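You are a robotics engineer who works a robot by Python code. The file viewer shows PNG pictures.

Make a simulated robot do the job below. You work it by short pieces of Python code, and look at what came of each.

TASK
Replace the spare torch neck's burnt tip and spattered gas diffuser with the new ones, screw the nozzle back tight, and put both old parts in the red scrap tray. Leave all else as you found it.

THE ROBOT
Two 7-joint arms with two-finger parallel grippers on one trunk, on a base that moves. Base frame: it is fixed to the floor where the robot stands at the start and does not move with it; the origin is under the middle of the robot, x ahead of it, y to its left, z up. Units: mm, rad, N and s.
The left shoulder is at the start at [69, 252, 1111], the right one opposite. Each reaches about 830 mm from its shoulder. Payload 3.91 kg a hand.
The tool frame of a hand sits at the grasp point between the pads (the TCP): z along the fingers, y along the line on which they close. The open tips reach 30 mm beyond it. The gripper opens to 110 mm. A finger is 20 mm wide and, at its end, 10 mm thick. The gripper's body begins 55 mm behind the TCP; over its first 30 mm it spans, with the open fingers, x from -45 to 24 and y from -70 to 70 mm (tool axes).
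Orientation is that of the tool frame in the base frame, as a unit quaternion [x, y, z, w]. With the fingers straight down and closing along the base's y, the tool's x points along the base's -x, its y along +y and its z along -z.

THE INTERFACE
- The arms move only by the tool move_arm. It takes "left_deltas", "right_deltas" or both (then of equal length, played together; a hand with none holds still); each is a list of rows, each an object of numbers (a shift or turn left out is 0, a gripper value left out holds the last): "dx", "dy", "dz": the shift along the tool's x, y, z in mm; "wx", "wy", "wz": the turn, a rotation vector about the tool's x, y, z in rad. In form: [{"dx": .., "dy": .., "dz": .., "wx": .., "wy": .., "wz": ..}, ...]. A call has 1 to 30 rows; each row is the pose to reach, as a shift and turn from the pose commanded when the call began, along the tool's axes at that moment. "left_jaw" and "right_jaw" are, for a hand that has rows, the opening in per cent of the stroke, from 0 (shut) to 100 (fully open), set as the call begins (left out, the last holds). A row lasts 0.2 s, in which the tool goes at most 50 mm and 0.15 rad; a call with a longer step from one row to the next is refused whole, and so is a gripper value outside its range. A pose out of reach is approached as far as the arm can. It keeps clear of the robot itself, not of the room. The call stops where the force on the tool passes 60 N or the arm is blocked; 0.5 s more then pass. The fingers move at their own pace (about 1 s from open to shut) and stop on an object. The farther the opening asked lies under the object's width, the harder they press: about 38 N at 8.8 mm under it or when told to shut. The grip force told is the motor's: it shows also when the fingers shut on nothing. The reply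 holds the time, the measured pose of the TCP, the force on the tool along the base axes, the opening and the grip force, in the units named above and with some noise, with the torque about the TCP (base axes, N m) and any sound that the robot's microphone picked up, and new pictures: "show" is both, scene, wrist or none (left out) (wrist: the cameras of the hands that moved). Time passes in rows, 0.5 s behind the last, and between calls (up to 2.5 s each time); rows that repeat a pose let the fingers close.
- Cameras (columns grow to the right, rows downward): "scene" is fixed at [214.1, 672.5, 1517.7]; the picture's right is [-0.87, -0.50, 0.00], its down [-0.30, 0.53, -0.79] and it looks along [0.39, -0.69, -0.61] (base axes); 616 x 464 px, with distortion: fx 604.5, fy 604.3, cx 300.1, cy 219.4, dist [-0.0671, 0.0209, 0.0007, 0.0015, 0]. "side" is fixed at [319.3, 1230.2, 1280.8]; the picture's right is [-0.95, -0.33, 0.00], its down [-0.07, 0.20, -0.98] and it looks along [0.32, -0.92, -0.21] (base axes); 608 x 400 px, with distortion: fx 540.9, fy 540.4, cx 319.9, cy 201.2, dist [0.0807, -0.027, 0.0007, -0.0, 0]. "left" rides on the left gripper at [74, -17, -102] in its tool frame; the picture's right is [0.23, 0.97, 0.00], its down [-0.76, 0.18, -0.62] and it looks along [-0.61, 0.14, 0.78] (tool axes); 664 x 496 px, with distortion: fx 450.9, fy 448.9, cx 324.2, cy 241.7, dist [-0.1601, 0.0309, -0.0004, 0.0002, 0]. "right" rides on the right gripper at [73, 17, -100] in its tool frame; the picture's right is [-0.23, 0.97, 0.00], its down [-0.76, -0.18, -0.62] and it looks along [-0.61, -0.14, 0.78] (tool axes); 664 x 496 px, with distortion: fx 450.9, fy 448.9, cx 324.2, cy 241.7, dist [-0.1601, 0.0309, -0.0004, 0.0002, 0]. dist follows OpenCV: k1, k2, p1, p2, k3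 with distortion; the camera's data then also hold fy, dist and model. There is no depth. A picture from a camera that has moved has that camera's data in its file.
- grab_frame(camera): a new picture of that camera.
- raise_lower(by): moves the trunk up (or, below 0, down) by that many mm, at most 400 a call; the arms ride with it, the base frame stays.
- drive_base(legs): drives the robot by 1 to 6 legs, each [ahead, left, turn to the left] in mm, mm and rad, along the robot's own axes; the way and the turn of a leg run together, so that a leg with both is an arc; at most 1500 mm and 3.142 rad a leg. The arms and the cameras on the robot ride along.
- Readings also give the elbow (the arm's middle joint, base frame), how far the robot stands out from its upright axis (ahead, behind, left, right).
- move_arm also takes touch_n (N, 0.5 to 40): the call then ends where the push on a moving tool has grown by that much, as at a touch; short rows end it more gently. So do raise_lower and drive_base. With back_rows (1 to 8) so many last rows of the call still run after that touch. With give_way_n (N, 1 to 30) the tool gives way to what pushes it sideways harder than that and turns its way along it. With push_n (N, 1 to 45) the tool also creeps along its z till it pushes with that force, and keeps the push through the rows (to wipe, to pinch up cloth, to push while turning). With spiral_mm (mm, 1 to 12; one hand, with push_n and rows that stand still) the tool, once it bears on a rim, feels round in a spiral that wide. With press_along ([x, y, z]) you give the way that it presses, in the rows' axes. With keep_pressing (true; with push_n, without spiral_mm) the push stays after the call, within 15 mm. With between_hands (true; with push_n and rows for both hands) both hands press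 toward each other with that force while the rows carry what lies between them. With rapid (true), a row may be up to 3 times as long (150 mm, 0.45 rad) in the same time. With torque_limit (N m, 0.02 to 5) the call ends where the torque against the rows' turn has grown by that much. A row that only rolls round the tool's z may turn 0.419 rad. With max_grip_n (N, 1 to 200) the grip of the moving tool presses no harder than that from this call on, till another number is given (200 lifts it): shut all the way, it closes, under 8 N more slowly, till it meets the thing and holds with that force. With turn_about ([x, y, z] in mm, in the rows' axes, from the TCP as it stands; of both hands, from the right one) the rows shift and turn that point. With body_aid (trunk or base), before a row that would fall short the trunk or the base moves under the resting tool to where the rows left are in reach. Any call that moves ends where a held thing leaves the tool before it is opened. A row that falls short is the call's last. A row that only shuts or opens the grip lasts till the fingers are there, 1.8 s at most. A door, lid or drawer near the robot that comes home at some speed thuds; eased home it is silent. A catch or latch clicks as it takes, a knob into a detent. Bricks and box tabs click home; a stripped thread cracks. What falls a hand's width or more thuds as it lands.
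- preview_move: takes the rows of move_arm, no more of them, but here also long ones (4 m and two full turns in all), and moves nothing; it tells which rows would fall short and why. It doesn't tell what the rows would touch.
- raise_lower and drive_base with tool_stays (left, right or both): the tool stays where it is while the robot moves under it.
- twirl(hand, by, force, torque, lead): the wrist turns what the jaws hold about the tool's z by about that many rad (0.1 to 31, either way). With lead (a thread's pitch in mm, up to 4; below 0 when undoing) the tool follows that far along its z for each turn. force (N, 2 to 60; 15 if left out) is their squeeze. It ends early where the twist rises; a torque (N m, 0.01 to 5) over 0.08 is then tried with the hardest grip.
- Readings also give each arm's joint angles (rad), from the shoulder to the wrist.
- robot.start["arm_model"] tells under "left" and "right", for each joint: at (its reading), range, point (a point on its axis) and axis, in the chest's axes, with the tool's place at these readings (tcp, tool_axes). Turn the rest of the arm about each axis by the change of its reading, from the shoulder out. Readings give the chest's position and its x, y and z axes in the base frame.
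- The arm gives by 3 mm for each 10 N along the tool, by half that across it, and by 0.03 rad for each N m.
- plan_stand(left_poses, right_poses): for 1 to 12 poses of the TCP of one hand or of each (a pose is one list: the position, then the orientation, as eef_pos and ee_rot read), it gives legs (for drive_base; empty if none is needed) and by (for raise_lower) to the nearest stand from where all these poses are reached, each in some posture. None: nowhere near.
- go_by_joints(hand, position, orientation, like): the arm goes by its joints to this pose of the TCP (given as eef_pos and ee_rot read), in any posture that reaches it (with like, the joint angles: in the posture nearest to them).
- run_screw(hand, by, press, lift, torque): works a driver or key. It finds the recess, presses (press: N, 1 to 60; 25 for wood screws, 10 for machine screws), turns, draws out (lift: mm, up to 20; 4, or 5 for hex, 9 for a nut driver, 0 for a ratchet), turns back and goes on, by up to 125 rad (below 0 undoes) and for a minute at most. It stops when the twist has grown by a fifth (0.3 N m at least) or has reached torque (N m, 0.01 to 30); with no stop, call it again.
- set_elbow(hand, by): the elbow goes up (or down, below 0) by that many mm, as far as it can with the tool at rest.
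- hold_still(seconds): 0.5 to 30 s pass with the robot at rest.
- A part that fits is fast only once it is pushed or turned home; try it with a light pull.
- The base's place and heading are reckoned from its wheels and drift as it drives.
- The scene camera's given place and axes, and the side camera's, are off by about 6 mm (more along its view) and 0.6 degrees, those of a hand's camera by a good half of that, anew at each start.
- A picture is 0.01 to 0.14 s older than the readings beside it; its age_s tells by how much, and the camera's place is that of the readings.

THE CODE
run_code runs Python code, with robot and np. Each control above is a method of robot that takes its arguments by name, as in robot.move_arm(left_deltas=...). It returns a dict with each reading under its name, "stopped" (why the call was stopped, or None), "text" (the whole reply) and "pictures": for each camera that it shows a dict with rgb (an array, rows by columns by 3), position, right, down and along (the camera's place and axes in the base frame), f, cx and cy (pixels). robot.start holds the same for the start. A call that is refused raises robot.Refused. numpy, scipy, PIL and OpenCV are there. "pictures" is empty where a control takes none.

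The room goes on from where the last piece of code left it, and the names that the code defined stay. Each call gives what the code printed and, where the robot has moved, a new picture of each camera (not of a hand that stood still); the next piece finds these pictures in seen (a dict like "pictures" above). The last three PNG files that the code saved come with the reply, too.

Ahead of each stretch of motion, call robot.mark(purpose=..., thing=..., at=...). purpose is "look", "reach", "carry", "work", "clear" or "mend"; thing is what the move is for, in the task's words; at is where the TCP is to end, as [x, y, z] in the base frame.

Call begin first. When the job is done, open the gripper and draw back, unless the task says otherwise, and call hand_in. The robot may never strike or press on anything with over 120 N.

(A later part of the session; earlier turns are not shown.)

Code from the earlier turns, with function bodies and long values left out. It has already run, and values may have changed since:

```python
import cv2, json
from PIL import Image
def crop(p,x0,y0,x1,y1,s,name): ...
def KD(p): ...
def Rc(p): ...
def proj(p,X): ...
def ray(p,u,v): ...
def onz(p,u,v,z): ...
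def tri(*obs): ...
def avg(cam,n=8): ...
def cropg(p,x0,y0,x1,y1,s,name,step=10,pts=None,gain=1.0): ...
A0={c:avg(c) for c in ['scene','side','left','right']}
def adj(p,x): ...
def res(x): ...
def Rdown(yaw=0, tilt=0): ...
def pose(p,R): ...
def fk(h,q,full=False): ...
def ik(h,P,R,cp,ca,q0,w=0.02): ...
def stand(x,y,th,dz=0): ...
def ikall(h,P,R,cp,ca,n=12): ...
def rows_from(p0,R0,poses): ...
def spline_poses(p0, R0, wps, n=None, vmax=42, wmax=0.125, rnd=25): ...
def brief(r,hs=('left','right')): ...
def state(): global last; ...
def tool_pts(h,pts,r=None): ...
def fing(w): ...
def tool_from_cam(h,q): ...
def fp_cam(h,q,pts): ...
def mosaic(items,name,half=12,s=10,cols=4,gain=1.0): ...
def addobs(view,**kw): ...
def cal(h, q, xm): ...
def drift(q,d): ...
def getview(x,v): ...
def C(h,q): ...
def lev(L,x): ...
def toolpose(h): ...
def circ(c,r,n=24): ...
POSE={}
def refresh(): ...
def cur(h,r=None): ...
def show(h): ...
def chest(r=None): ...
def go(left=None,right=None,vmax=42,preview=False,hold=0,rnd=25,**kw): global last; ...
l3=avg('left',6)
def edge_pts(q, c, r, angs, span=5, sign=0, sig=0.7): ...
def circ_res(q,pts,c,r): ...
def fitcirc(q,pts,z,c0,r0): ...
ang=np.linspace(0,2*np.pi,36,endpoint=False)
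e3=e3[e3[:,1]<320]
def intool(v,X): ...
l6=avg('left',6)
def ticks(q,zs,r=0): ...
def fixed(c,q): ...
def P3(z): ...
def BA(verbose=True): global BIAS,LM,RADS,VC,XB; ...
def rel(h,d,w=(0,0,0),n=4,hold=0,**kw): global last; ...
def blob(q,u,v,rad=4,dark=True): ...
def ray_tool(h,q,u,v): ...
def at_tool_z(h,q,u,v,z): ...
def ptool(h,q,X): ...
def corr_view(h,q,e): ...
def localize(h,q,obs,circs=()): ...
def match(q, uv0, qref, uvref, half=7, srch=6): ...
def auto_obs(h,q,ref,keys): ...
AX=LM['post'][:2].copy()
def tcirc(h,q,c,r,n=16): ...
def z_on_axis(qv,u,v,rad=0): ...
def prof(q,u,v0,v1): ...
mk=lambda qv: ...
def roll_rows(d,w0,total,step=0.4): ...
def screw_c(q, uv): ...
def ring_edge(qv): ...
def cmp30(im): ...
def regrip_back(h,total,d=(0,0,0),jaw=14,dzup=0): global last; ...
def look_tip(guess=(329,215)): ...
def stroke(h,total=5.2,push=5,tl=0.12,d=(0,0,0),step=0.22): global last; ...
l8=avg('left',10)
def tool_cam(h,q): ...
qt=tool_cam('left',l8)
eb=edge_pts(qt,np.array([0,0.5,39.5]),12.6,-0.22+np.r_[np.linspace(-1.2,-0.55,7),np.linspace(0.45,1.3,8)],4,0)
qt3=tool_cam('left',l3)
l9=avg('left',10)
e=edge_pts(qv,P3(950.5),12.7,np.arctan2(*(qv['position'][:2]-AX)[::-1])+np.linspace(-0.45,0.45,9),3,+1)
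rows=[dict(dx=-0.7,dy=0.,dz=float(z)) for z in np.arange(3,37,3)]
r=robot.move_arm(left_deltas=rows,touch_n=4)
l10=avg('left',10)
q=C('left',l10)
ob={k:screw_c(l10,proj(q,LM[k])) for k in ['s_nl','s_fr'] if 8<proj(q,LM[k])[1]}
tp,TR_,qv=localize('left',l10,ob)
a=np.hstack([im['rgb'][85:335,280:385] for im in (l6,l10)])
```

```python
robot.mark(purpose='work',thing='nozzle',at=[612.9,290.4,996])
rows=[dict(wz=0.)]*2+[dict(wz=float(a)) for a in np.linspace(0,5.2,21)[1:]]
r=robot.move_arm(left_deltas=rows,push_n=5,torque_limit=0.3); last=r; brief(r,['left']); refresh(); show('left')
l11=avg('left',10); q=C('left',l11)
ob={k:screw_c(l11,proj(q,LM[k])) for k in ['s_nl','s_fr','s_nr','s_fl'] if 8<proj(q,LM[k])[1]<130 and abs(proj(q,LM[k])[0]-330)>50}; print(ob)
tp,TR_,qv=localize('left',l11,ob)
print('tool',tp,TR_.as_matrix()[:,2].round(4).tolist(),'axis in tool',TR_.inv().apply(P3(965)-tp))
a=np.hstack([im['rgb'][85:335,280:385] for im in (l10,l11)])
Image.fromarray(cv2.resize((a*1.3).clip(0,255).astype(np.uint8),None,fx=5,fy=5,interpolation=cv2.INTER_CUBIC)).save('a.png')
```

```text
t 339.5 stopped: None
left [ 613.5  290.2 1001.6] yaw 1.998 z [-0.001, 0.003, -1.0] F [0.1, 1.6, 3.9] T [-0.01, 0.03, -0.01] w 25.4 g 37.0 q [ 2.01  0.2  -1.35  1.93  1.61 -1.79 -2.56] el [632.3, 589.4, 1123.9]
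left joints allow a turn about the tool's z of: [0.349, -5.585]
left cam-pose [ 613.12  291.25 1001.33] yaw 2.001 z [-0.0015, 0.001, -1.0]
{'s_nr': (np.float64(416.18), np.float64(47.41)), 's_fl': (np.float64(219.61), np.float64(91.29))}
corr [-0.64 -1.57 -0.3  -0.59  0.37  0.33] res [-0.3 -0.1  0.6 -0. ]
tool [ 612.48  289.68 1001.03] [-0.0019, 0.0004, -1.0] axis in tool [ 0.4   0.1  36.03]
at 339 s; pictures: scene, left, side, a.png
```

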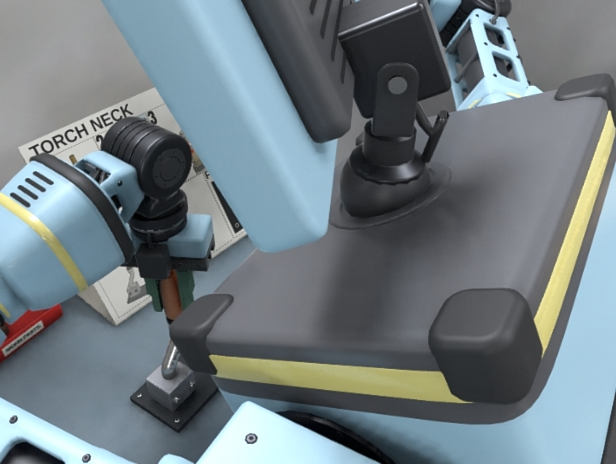

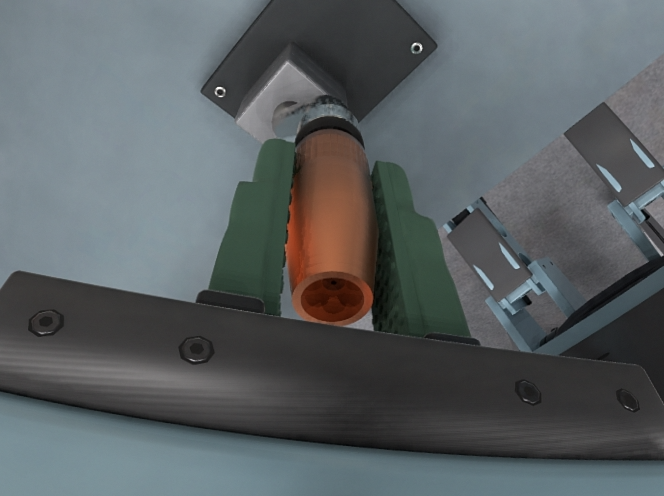

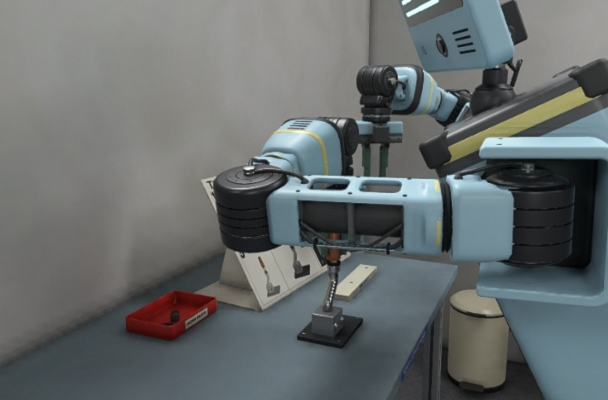

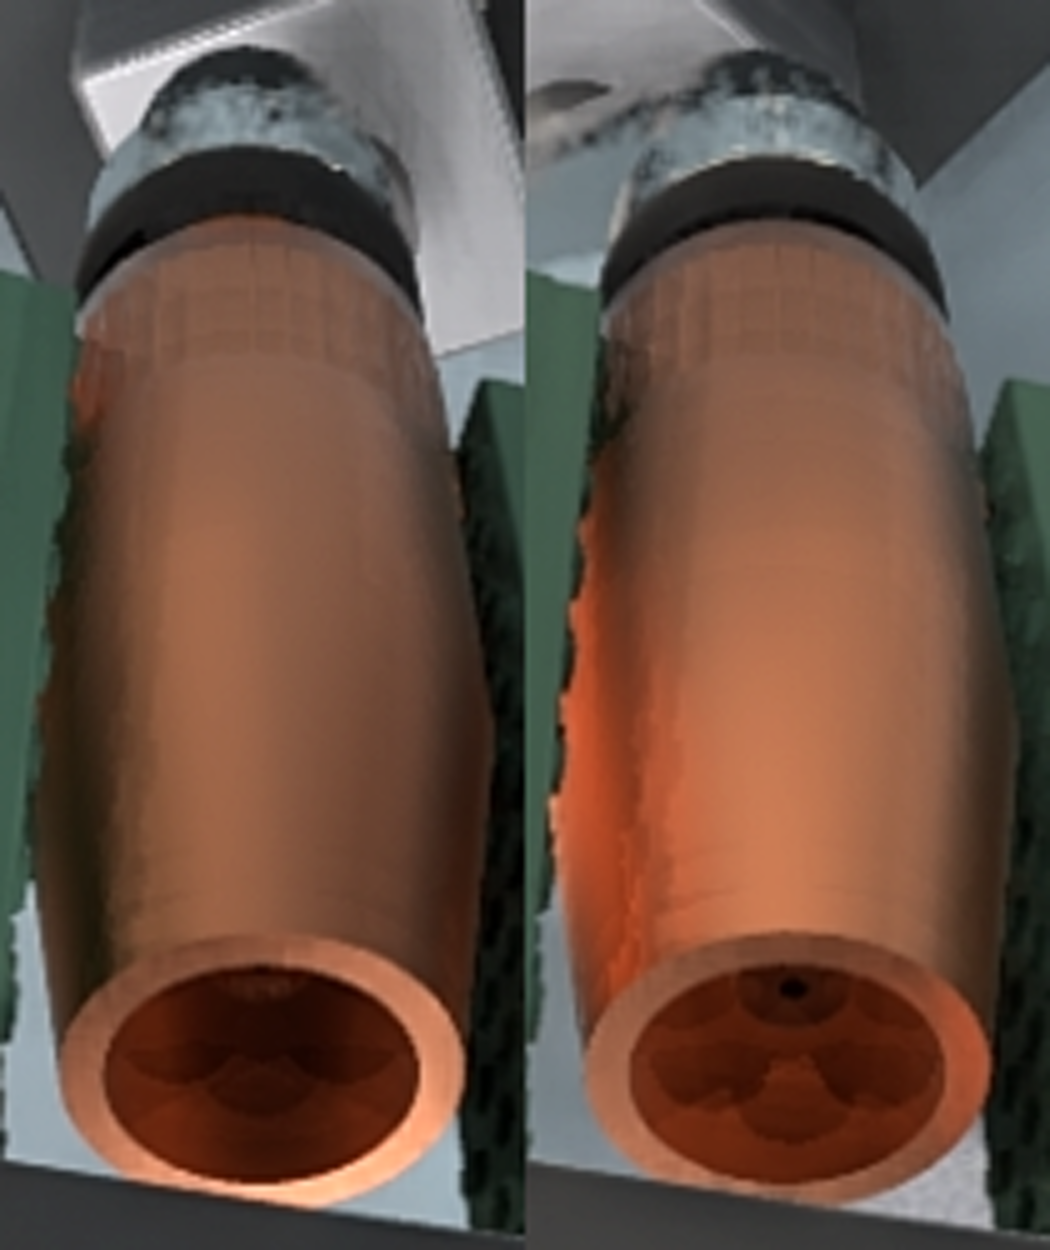

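```python
def look_noz(ref=l3):
    im=avg('left',8); q=C('left',im)
    ob={k:screw_c(im,proj(q,LM[k])) for k in ['s_nl','s_fr','s_nr','s_fl'] if 10<proj(q,LM[k])[1]<126 and abs(proj(q,LM[k])[0]-330)>50}
    tp,TR_,qv=localize('left',im,ob)
    qt=tool_cam('left',im); return im,tp,TR_,qv
for i in range(2):
    regrip_back('left',5.2,d=(0,0,-1.8),jaw=32)
    r=stroke('left',total=5.2,push=4,tl=0.2,step=0.3)
    if r['stopped']: break
l12,tp,TR_,qv=look_noz()
print('tool',tp,TR_.as_matrix()[:,2].round(4).tolist(),'axis in tool',TR_.inv().apply(P3(965)-tp))
a=np.hstack([im['rgb'][85:335,280:385] for im in (l3,l12)])
Image.fromarray(cv2.resize((a*1.3).clip(0,255).astype(np.uint8),None,fx=5,fy=5,interpolation=cv2.INTER_CUBIC)).save('a.png')
```

```text
t 343.6 stopped: None
left [ 612.1  288.9 1001.3] yaw 0.925 z [0.002, 0.005, -1.0] F [0.4, 0.1, -0.2] T [0.01, -0.02, 0.04] w 35.3 g 0.1 q [ 2.25  0.23 -1.59  1.93  1.77 -1.53  2.62] el [621.6, 597.6, 1202.2]
left joints allow a turn about the tool's z of: [5.585, -0.349]
t 344.1 stopped: None
left [ 611.6  289.  1001.7] yaw 0.925 z [0.001, 0.007, -1.0] F [-0.6, 0.4, 1.1] T [0.08, 0.02, 0.03] w 25.2 g 38.0 q [ 2.25  0.23 -1.59  1.93  1.77 -1.53  2.62] el [621.6, 597.6, 1202.2]
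left joints allow a turn about the tool's z of: [5.585, -0.349]
t 348.6 stopped: None
left [612.4 289.6 998.4] yaw 2.000 z [-0.003, 0.002, -1.0] F [-0.5, -0.4, 3.3] T [0.02, 0.02, 0.04] w 25.2 g 38.0 q [ 2.    0.2  -1.35  1.92  1.6  -1.79 -2.56] el [631.1, 590.8, 1123.8]
left joints allow a turn about the tool's z of: [0.349, -5.585]
t 352.4 stopped: None
left [ 612.7  289.8 1002. ] yaw 0.920 z [-0.001, 0.002, -1.0] F [0.4, -1.0, -0.6] T [-0.02, -0.01, -0.01] w 35.2 g 0.1 q [ 2.28  0.23 -1.59  1.93  1.79 -1.52  2.62] el [620.0, 596.8, 1198.7]
left joints allow a turn about the tool's z of: [5.585, -0.349]
t 352.9 stopped: None
left [ 612.7  290.2 1002.2] yaw 0.925 z [-0.001, 0.002, -1.0] F [-0.3, 0.8, 0.4] T [-0.03, 0.02, 0.01] w 25.4 g 38.5 q [ 2.28  0.23 -1.59  1.93  1.79 -1.52  2.62] el [619.5, 595.3, 1199.4]
left joints allow a turn about the tool's z of: [5.585, -0.349]
t 357.4 stopped: None
left [ 611.1  289.6 1000.3] yaw 2.001 z [0.0, -0.0, -1.0] F [0.6, 0.4, 2.3] T [0.07, 0.07, 0.06] w 25.4 g 38.1 q [ 2.01  0.2  -1.33  1.93  1.61 -1.8  -2.55] el [634.4, 587.7, 1117.1]
left joints allow a turn about the tool's z of: [0.349, -5.585]
corr [-0.01 -1.78 -1.13 -0.79 -0.55  0.79] res [-0.9 -0.5  1.  -0.1]
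tool [612.33 289.03 999.6 ] [-0.0002, -0.0008, -1.0] axis in tool [-0.19 -0.27 34.6 ]
at 357 s; pictures: scene, side, a.png
```

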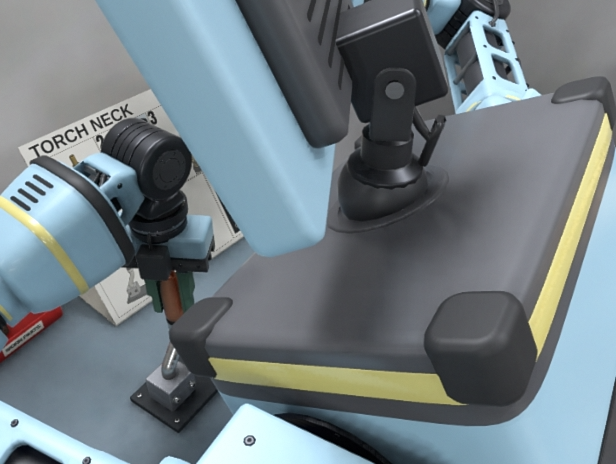

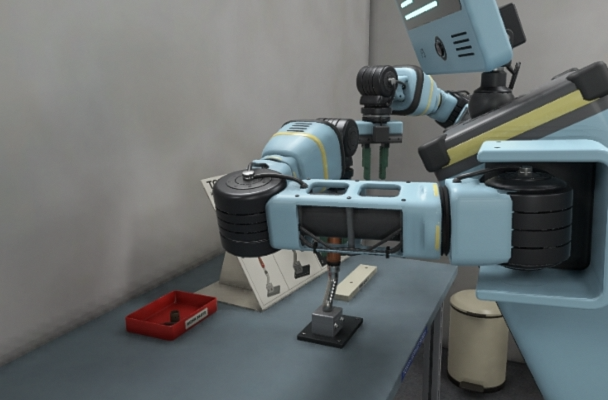

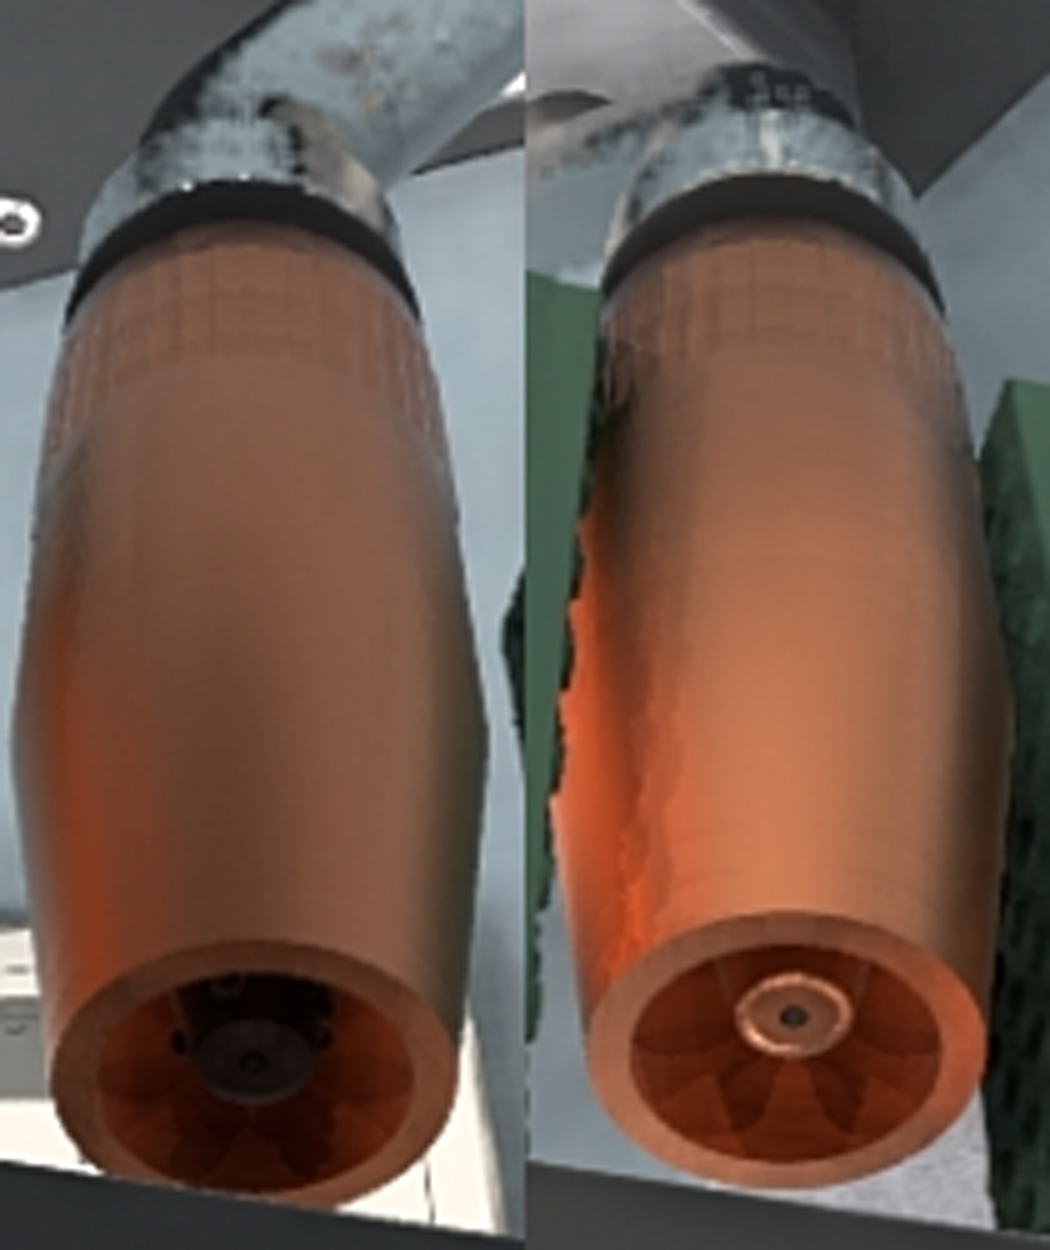

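```python
regrip_back('left',5.2,d=(0,0,-0.5),jaw=32)
r=stroke('left',total=5.2,push=4,tl=0.25,step=0.2)
l13,tp,TR_,qv=look_noz()
print('tool',tp,TR_.as_matrix()[:,2].round(4).tolist(),'axis in tool',TR_.inv().apply(P3(965)-tp))
a=np.hstack([im['rgb'][85:335,280:385] for im in (l3,l13)])
Image.fromarray(cv2.resize((a*1.3).clip(0,255).astype(np.uint8),None,fx=5,fy=5,interpolation=cv2.INTER_CUBIC)).save('a.png')
```

```text
t 361.1 stopped: None
left [610.9 289.2 999.8] yaw 0.925 z [-0.002, -0.001, -1.0] F [0.6, -0.3, -0.8] T [-0.01, -0.01, 0.02] w 35.7 g 0.1 q [ 2.27  0.23 -1.58  1.93  1.78 -1.53  2.62] el [620.9, 599.8, 1192.9]
left joints allow a turn about the tool's z of: [5.585, -0.349]
t 361.6 stopped: None
left [610.8 289.3 999.9] yaw 0.922 z [-0.001, -0.003, -1.0] F [0.8, -1.0, 0.2] T [-0.03, -0.03, 0.05] w 25.7 g 38.1 q [ 2.27  0.23 -1.58  1.93  1.78 -1.54  2.62] el [620.9, 599.8, 1192.9]
left joints allow a turn about the tool's z of: [5.585, -0.349]
t 366.1 stopped: stopped in row 19 (left hand): the torque grew by the amount asked; the commanded pose is now the measured one
left [612.9 290.6 997.3] yaw -2.264 z [0.002, 0.001, -1.0] F [-1.8, -0.7, -0.3] T [0.04, -0.19, -0.12] w 25.5 g 37.9 q [ 2.07  0.22 -1.39  1.93  1.65 -1.74 -0.53] el [630.4, 592.6, 1135.9]
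left joints allow a turn about the tool's z of: [2.443, -3.491]
stopped in row 19 (left hand): the torque grew by the amount asked; the commanded pose is now the measured one
corr [ 0.08 -1.37  0.21 -0.28 -0.63  0.11] res [0.2 0. ]
tool [612.53 289.99 999.1 ] [0.002, 0.0007, -1.0] axis in tool [-0.63  0.39 34.1 ]
at 366 s; pictures: scene, left, side, a.png
```

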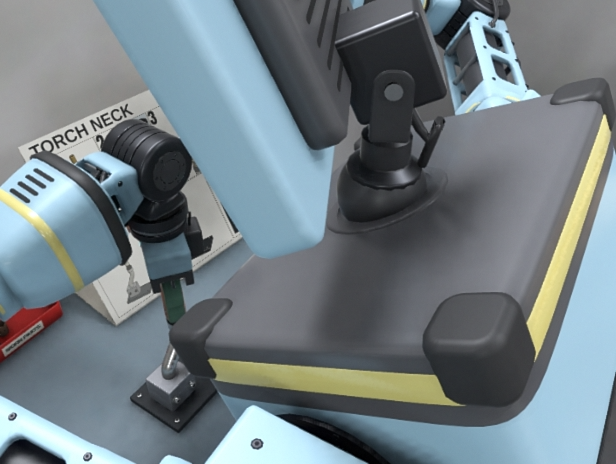

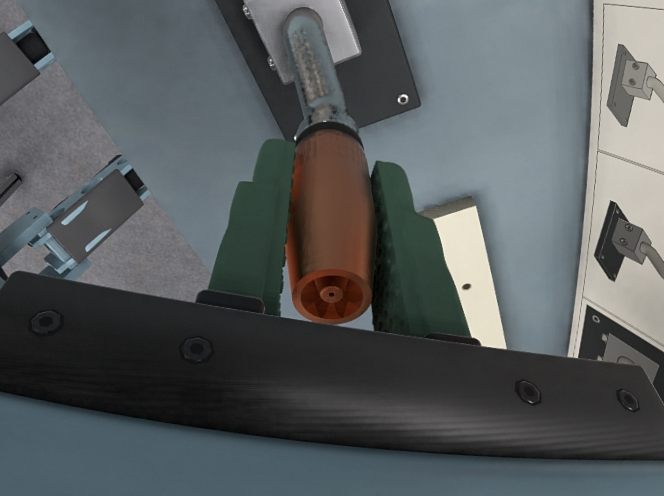

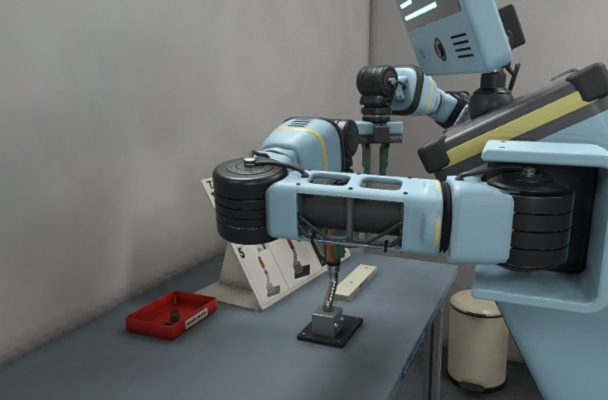

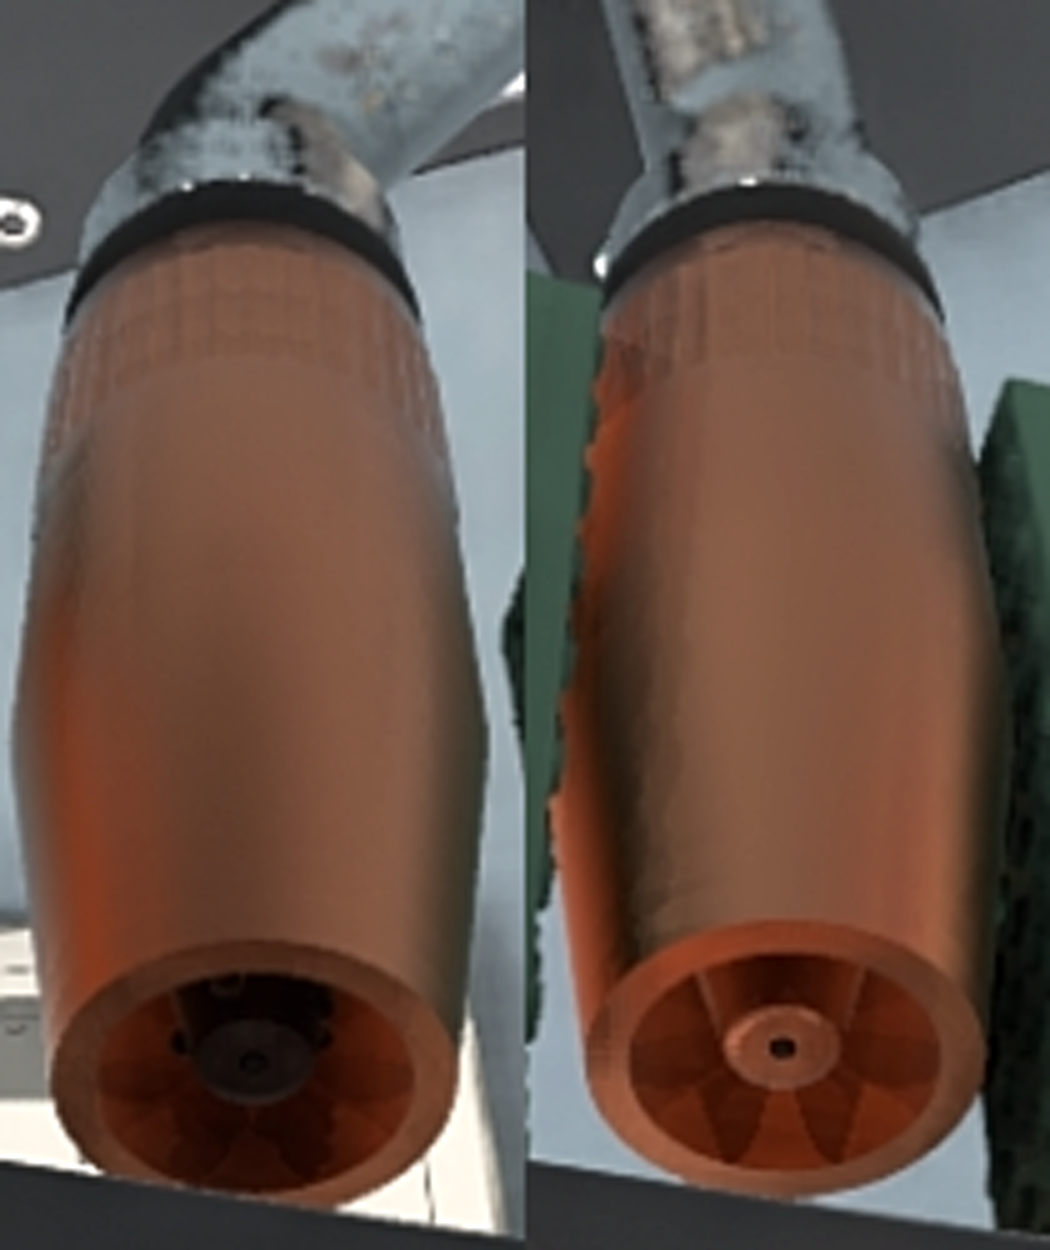

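```python
y0=POSE['left'][1]
rows=[dict(wz=float(a)) for a in np.arange(0.03,0.61,0.03)]
r=robot.move_arm(left_deltas=rows,torque_limit=0.8); last=r; brief(r,['left']); refresh(); show('left')
print('turned',(y0.inv()*POSE['left'][1]).as_rotvec())
l14=avg('left',8)
a=np.hstack([im['rgb'][85:335,280:385] for im in (l13,l14)])
Image.fromarray(cv2.resize((a*1.3).clip(0,255).astype(np.uint8),None,fx=5,fy=5,interpolation=cv2.INTER_CUBIC)).save('a.png')
```

```text
t 371.9 stopped: None
left [613.3 290.6 997.3] yaw -2.848 z [0.002, 0.0, -1.0] F [0.7, -0.2, -0.4] T [-0.01, -0.02, 0.51] w 25.3 g 37.3 q [ 2.05  0.21 -1.37  1.93  1.63 -1.76 -1.11] el [633.2, 592.5, 1129.6]
left joints allow a turn about the tool's z of: [1.745, -4.189]
left cam-pose [614.44 291.54 998.03] yaw -2.844 z [0.0036, 0.0007, -1.0]
turned [-0.    0.    0.58]
at 372 s; pictures: scene, left, side, a.png
```

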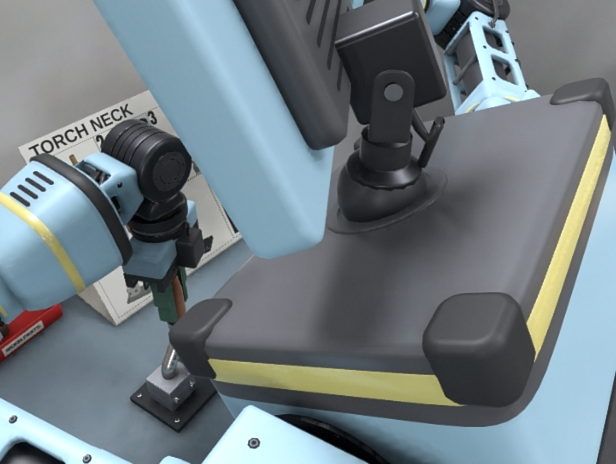

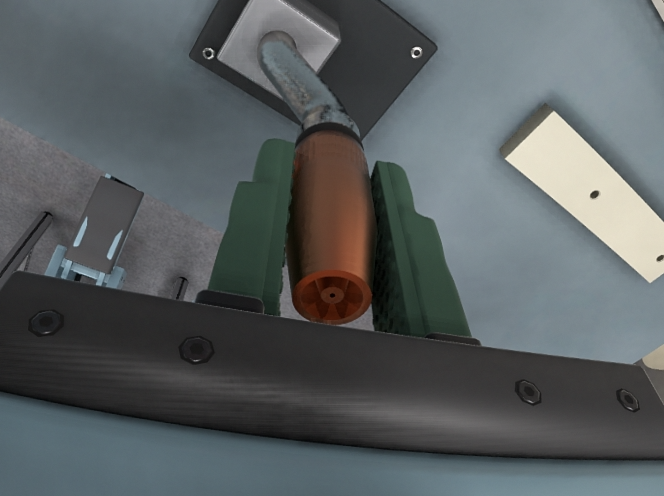

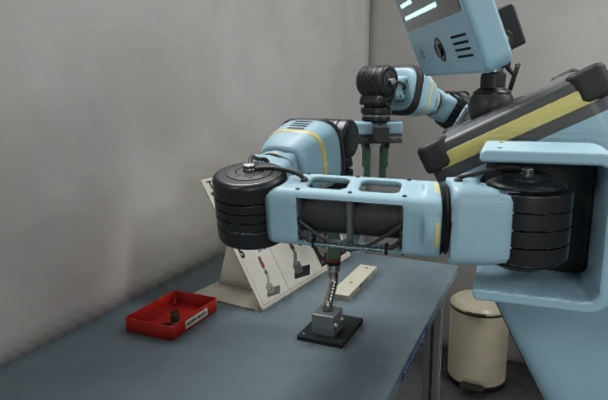

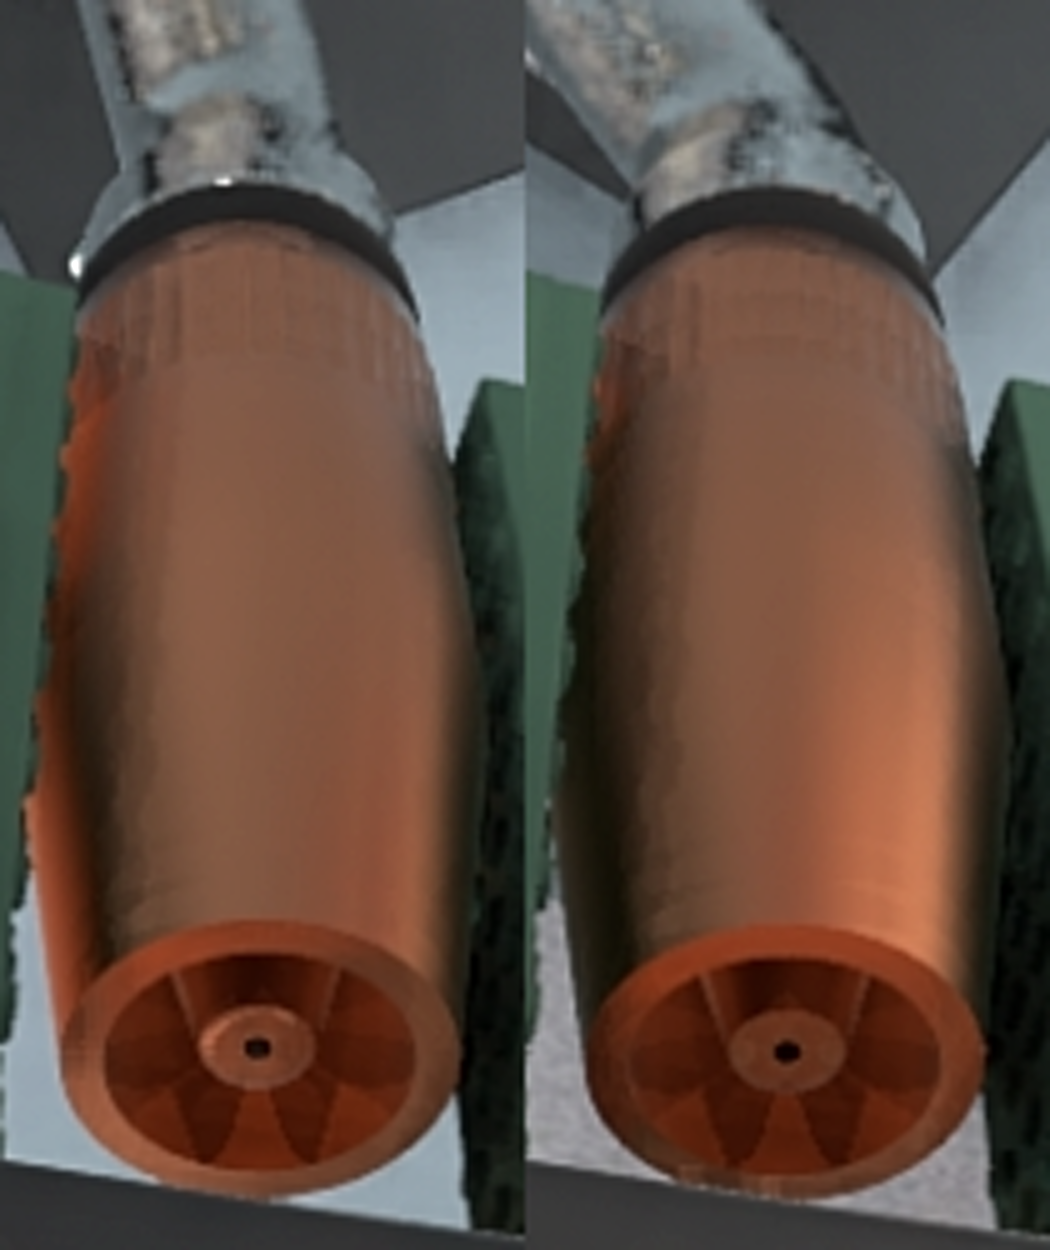

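```python
y0=POSE['left'][1]
rows=[dict(wz=float(a)) for a in np.arange(0.04,0.25,0.04)]
r=robot.move_arm(left_deltas=rows,torque_limit=0.3); last=r; brief(r,['left']); refresh(); show('left')
print('turned',(y0.inv()*POSE['left'][1]).as_rotvec())
l15=avg('left',10)
a=np.vstack([im['rgb'][115:175,290:375] for im in (l13,l14,l15)])
Image.fromarray(cv2.resize((a*1.5).clip(0,255).astype(np.uint8),None,fx=7,fy=7,interpolation=cv2.INTER_CUBIC)).save('a.png')
```

```text
t 373.4 stopped: None
left [613.2 290.5 997.2] yaw -3.098 z [0.0, 0.0, -1.0] F [-1.0, 2.9, 0.5] T [-0.01, 0.01, 0.3] w 26.2 g 37.7 q [ 2.1   0.22 -1.42  1.93  1.67 -1.7  -1.37] el [632.0, 594.7, 1144.5]
left joints allow a turn about the tool's z of: [1.571, -4.363]
left cam-pose [613.07 291.8  997.4 ] yaw -3.099 z [-0.0001, 0.0002, -1.0]
turned [ 0.   -0.    0.25]
at 373 s; pictures: scene, left, side, a.png
```

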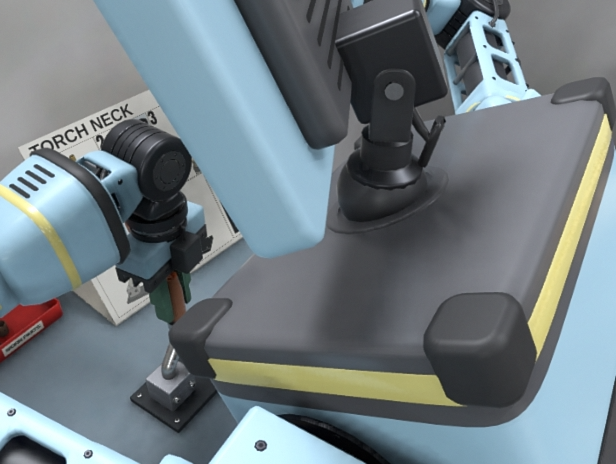

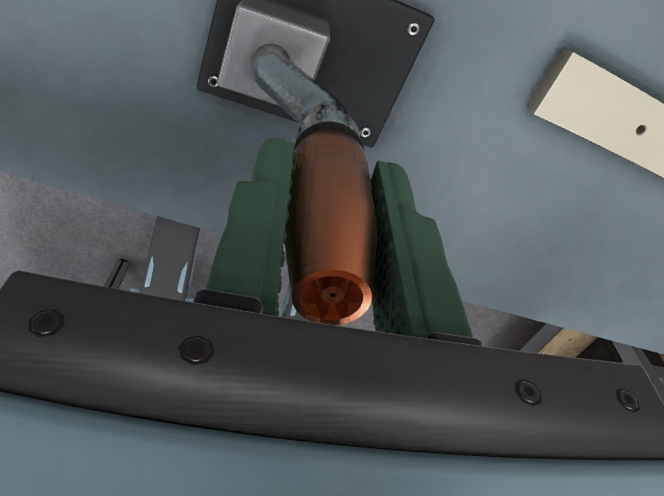

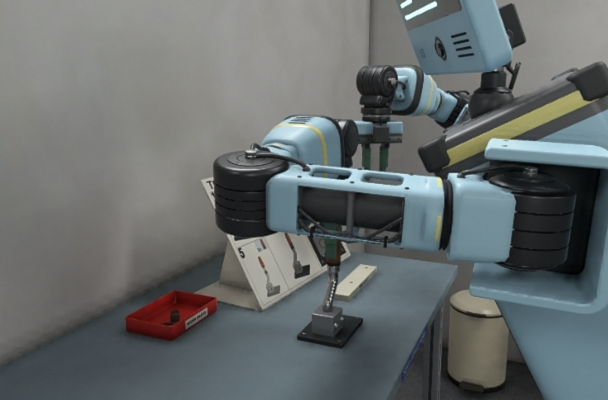

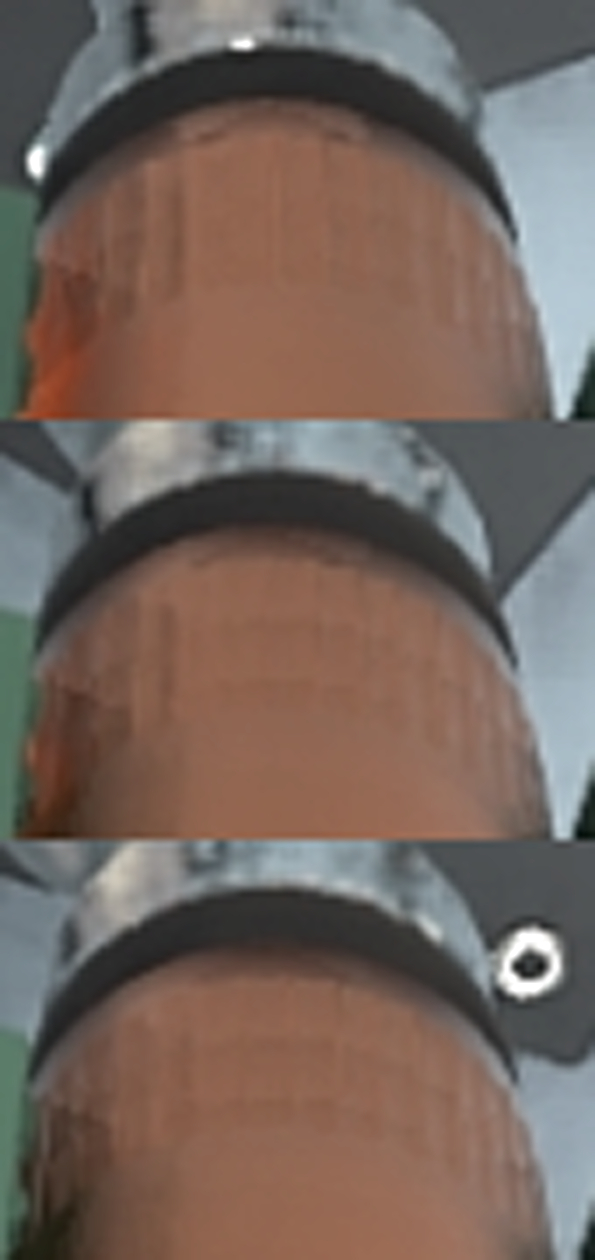

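```python
p0,R0=POSE['left']
wl=[(p0+[0,0,95],R0),([610,520,1130],R0)]
go(left=wl,preview=True)
robot.mark(purpose='clear',thing='nozzle',at=[610,520,1130])
r=robot.move_arm(left_deltas=[{}],left_jaw=50); last=r; brief(r,['left'])
go(left=wl,vmax=36,rnd=20)
```

```text
11 every row is in reach
t 373.9 stopped: None
left [613.6 287.4 998.1] yaw -3.106 z [-0.0, 0.002, -1.0] F [-0.6, 0.4, 0.0] T [0.0, -0.01, -0.02] w 54.9 g 0.1 q [ 2.1   0.22 -1.42  1.93  1.67 -1.7  -1.38] el [628.7, 592.6, 1146.2]
left joints allow a turn about the tool's z of: [1.571, -4.363]
t 376.9 stopped: None
left [ 607.9  520.3 1131.2] yaw -3.100 z [0.002, -0.002, -1.0] F [-0.7, 0.1, -0.1] T [0.01, 0.0, 0.01] w 54.9 g 0.1 q [ 2.48  0.91 -1.4   2.12  2.08 -1.85 -1.78] el [506.5, 800.3, 1220.0]
left joints allow a turn about the tool's z of: [1.222, -4.887]
left cam-pose [ 607.54  521.28 1130.13] yaw -3.101 z [-0.0001, -0.0011, -1.0]
at 377 s; pictures: scene, left, side
```

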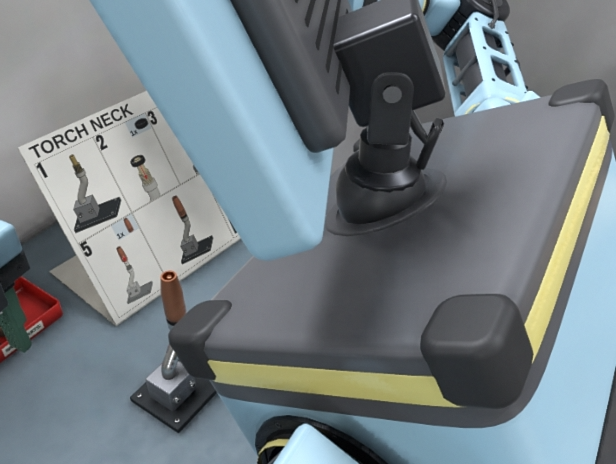

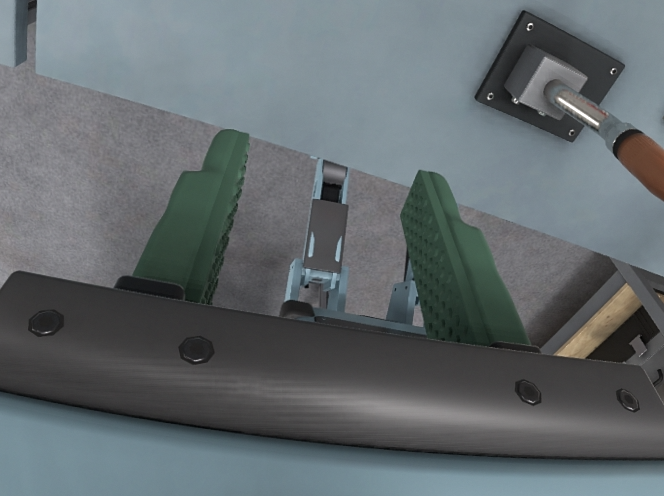

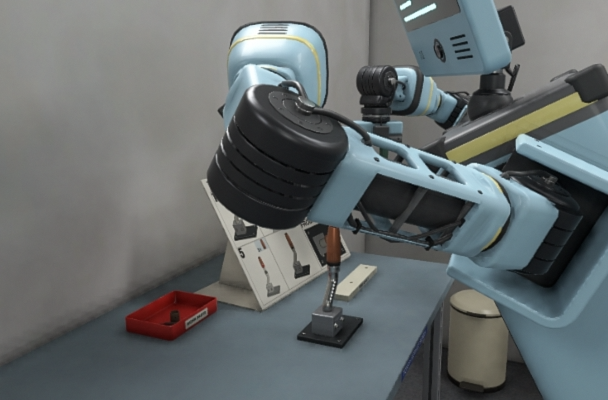

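```python
scE=avg('scene',16); sdE=avg('side',16)
a=np.hstack([im['rgb'][262:335,150:195] for im in (A0['scene'],scE)])
Image.fromarray(cv2.resize(a,None,fx=12,fy=12,interpolation=cv2.INTER_CUBIC)).save('a.png')
a=np.vstack([im['rgb'][215:355,115:390] for im in (A0['side'],sdE)])
Image.fromarray(cv2.resize(a,None,fx=4,fy=4,interpolation=cv2.INTER_CUBIC)).save('b.png')
for nm,c,im,uv in [('nozzle top','scene',scE,(168.4,275.7)),('nozzle foot','side',sdE,(333,262)),('card','scene',scE,(117,322)),('tray','side',sdE,(128,318)),('holder','side',sdE,(348,297)),('plate','side',sdE,(341,345))]:
    m,mx=match(im,uv,A0[c],uv,half=7,srch=4); print(nm,m-uv,round(mx,2))
```

```text
nozzle top [0. 0.] 0.92
nozzle foot [0. 0.] 0.96
card [0. 0.] 0.99
tray [0. 0.] 0.99
holder [0.25 0.  ] 0.99
plate [0. 0.] 1.0
at 377 s; pictures: a.png, b.png
```

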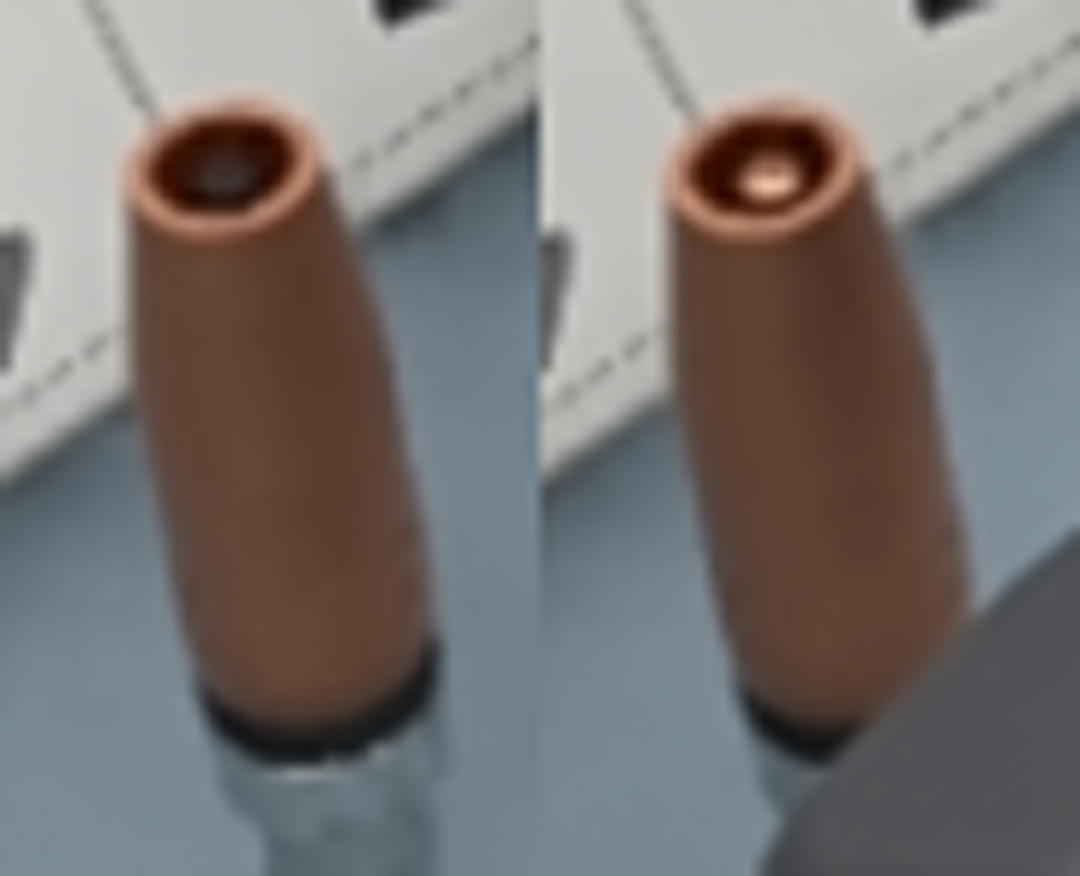

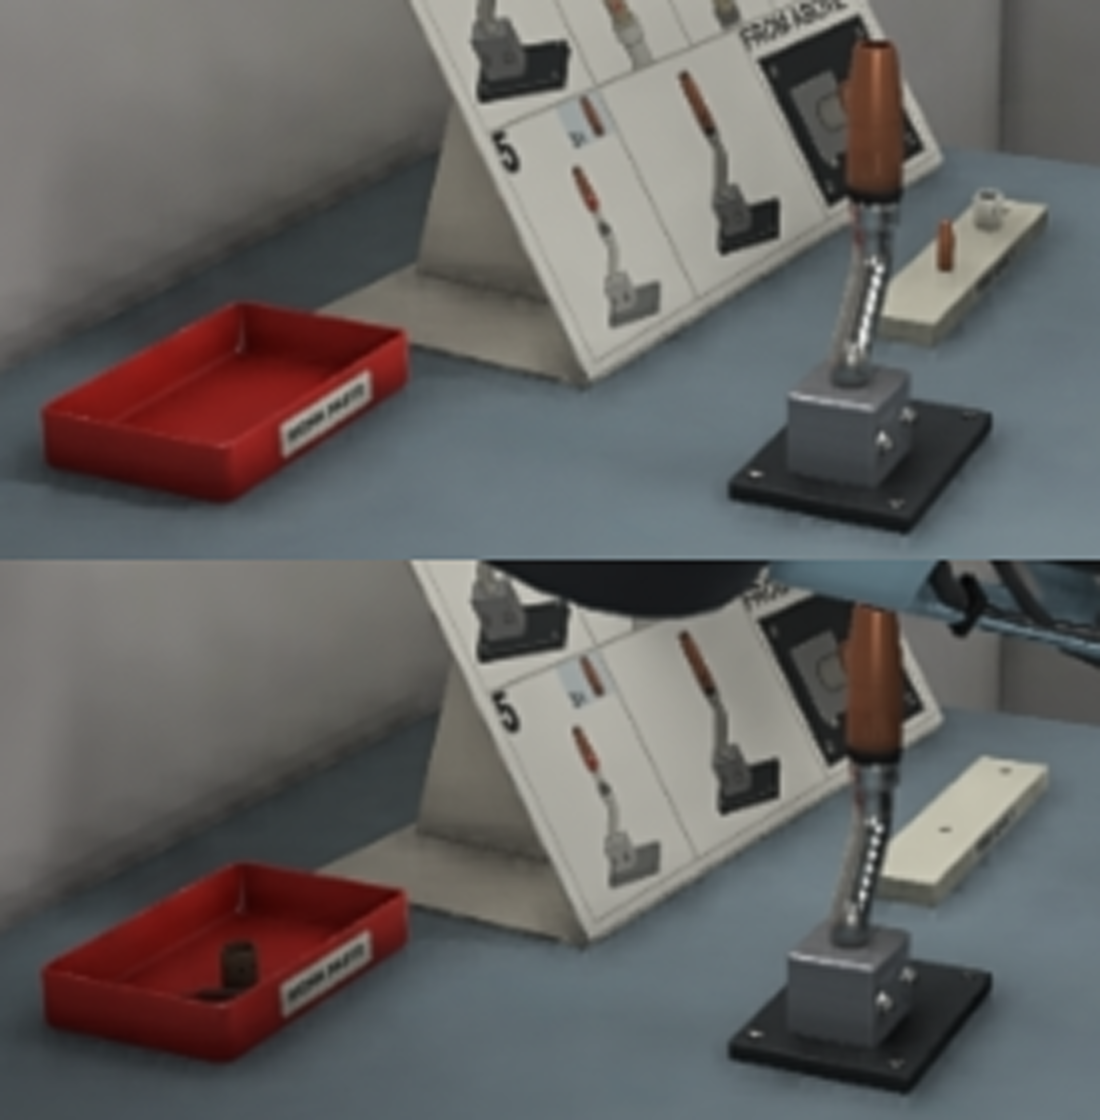

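Request:
hand_in()

```text
Handed in.
```

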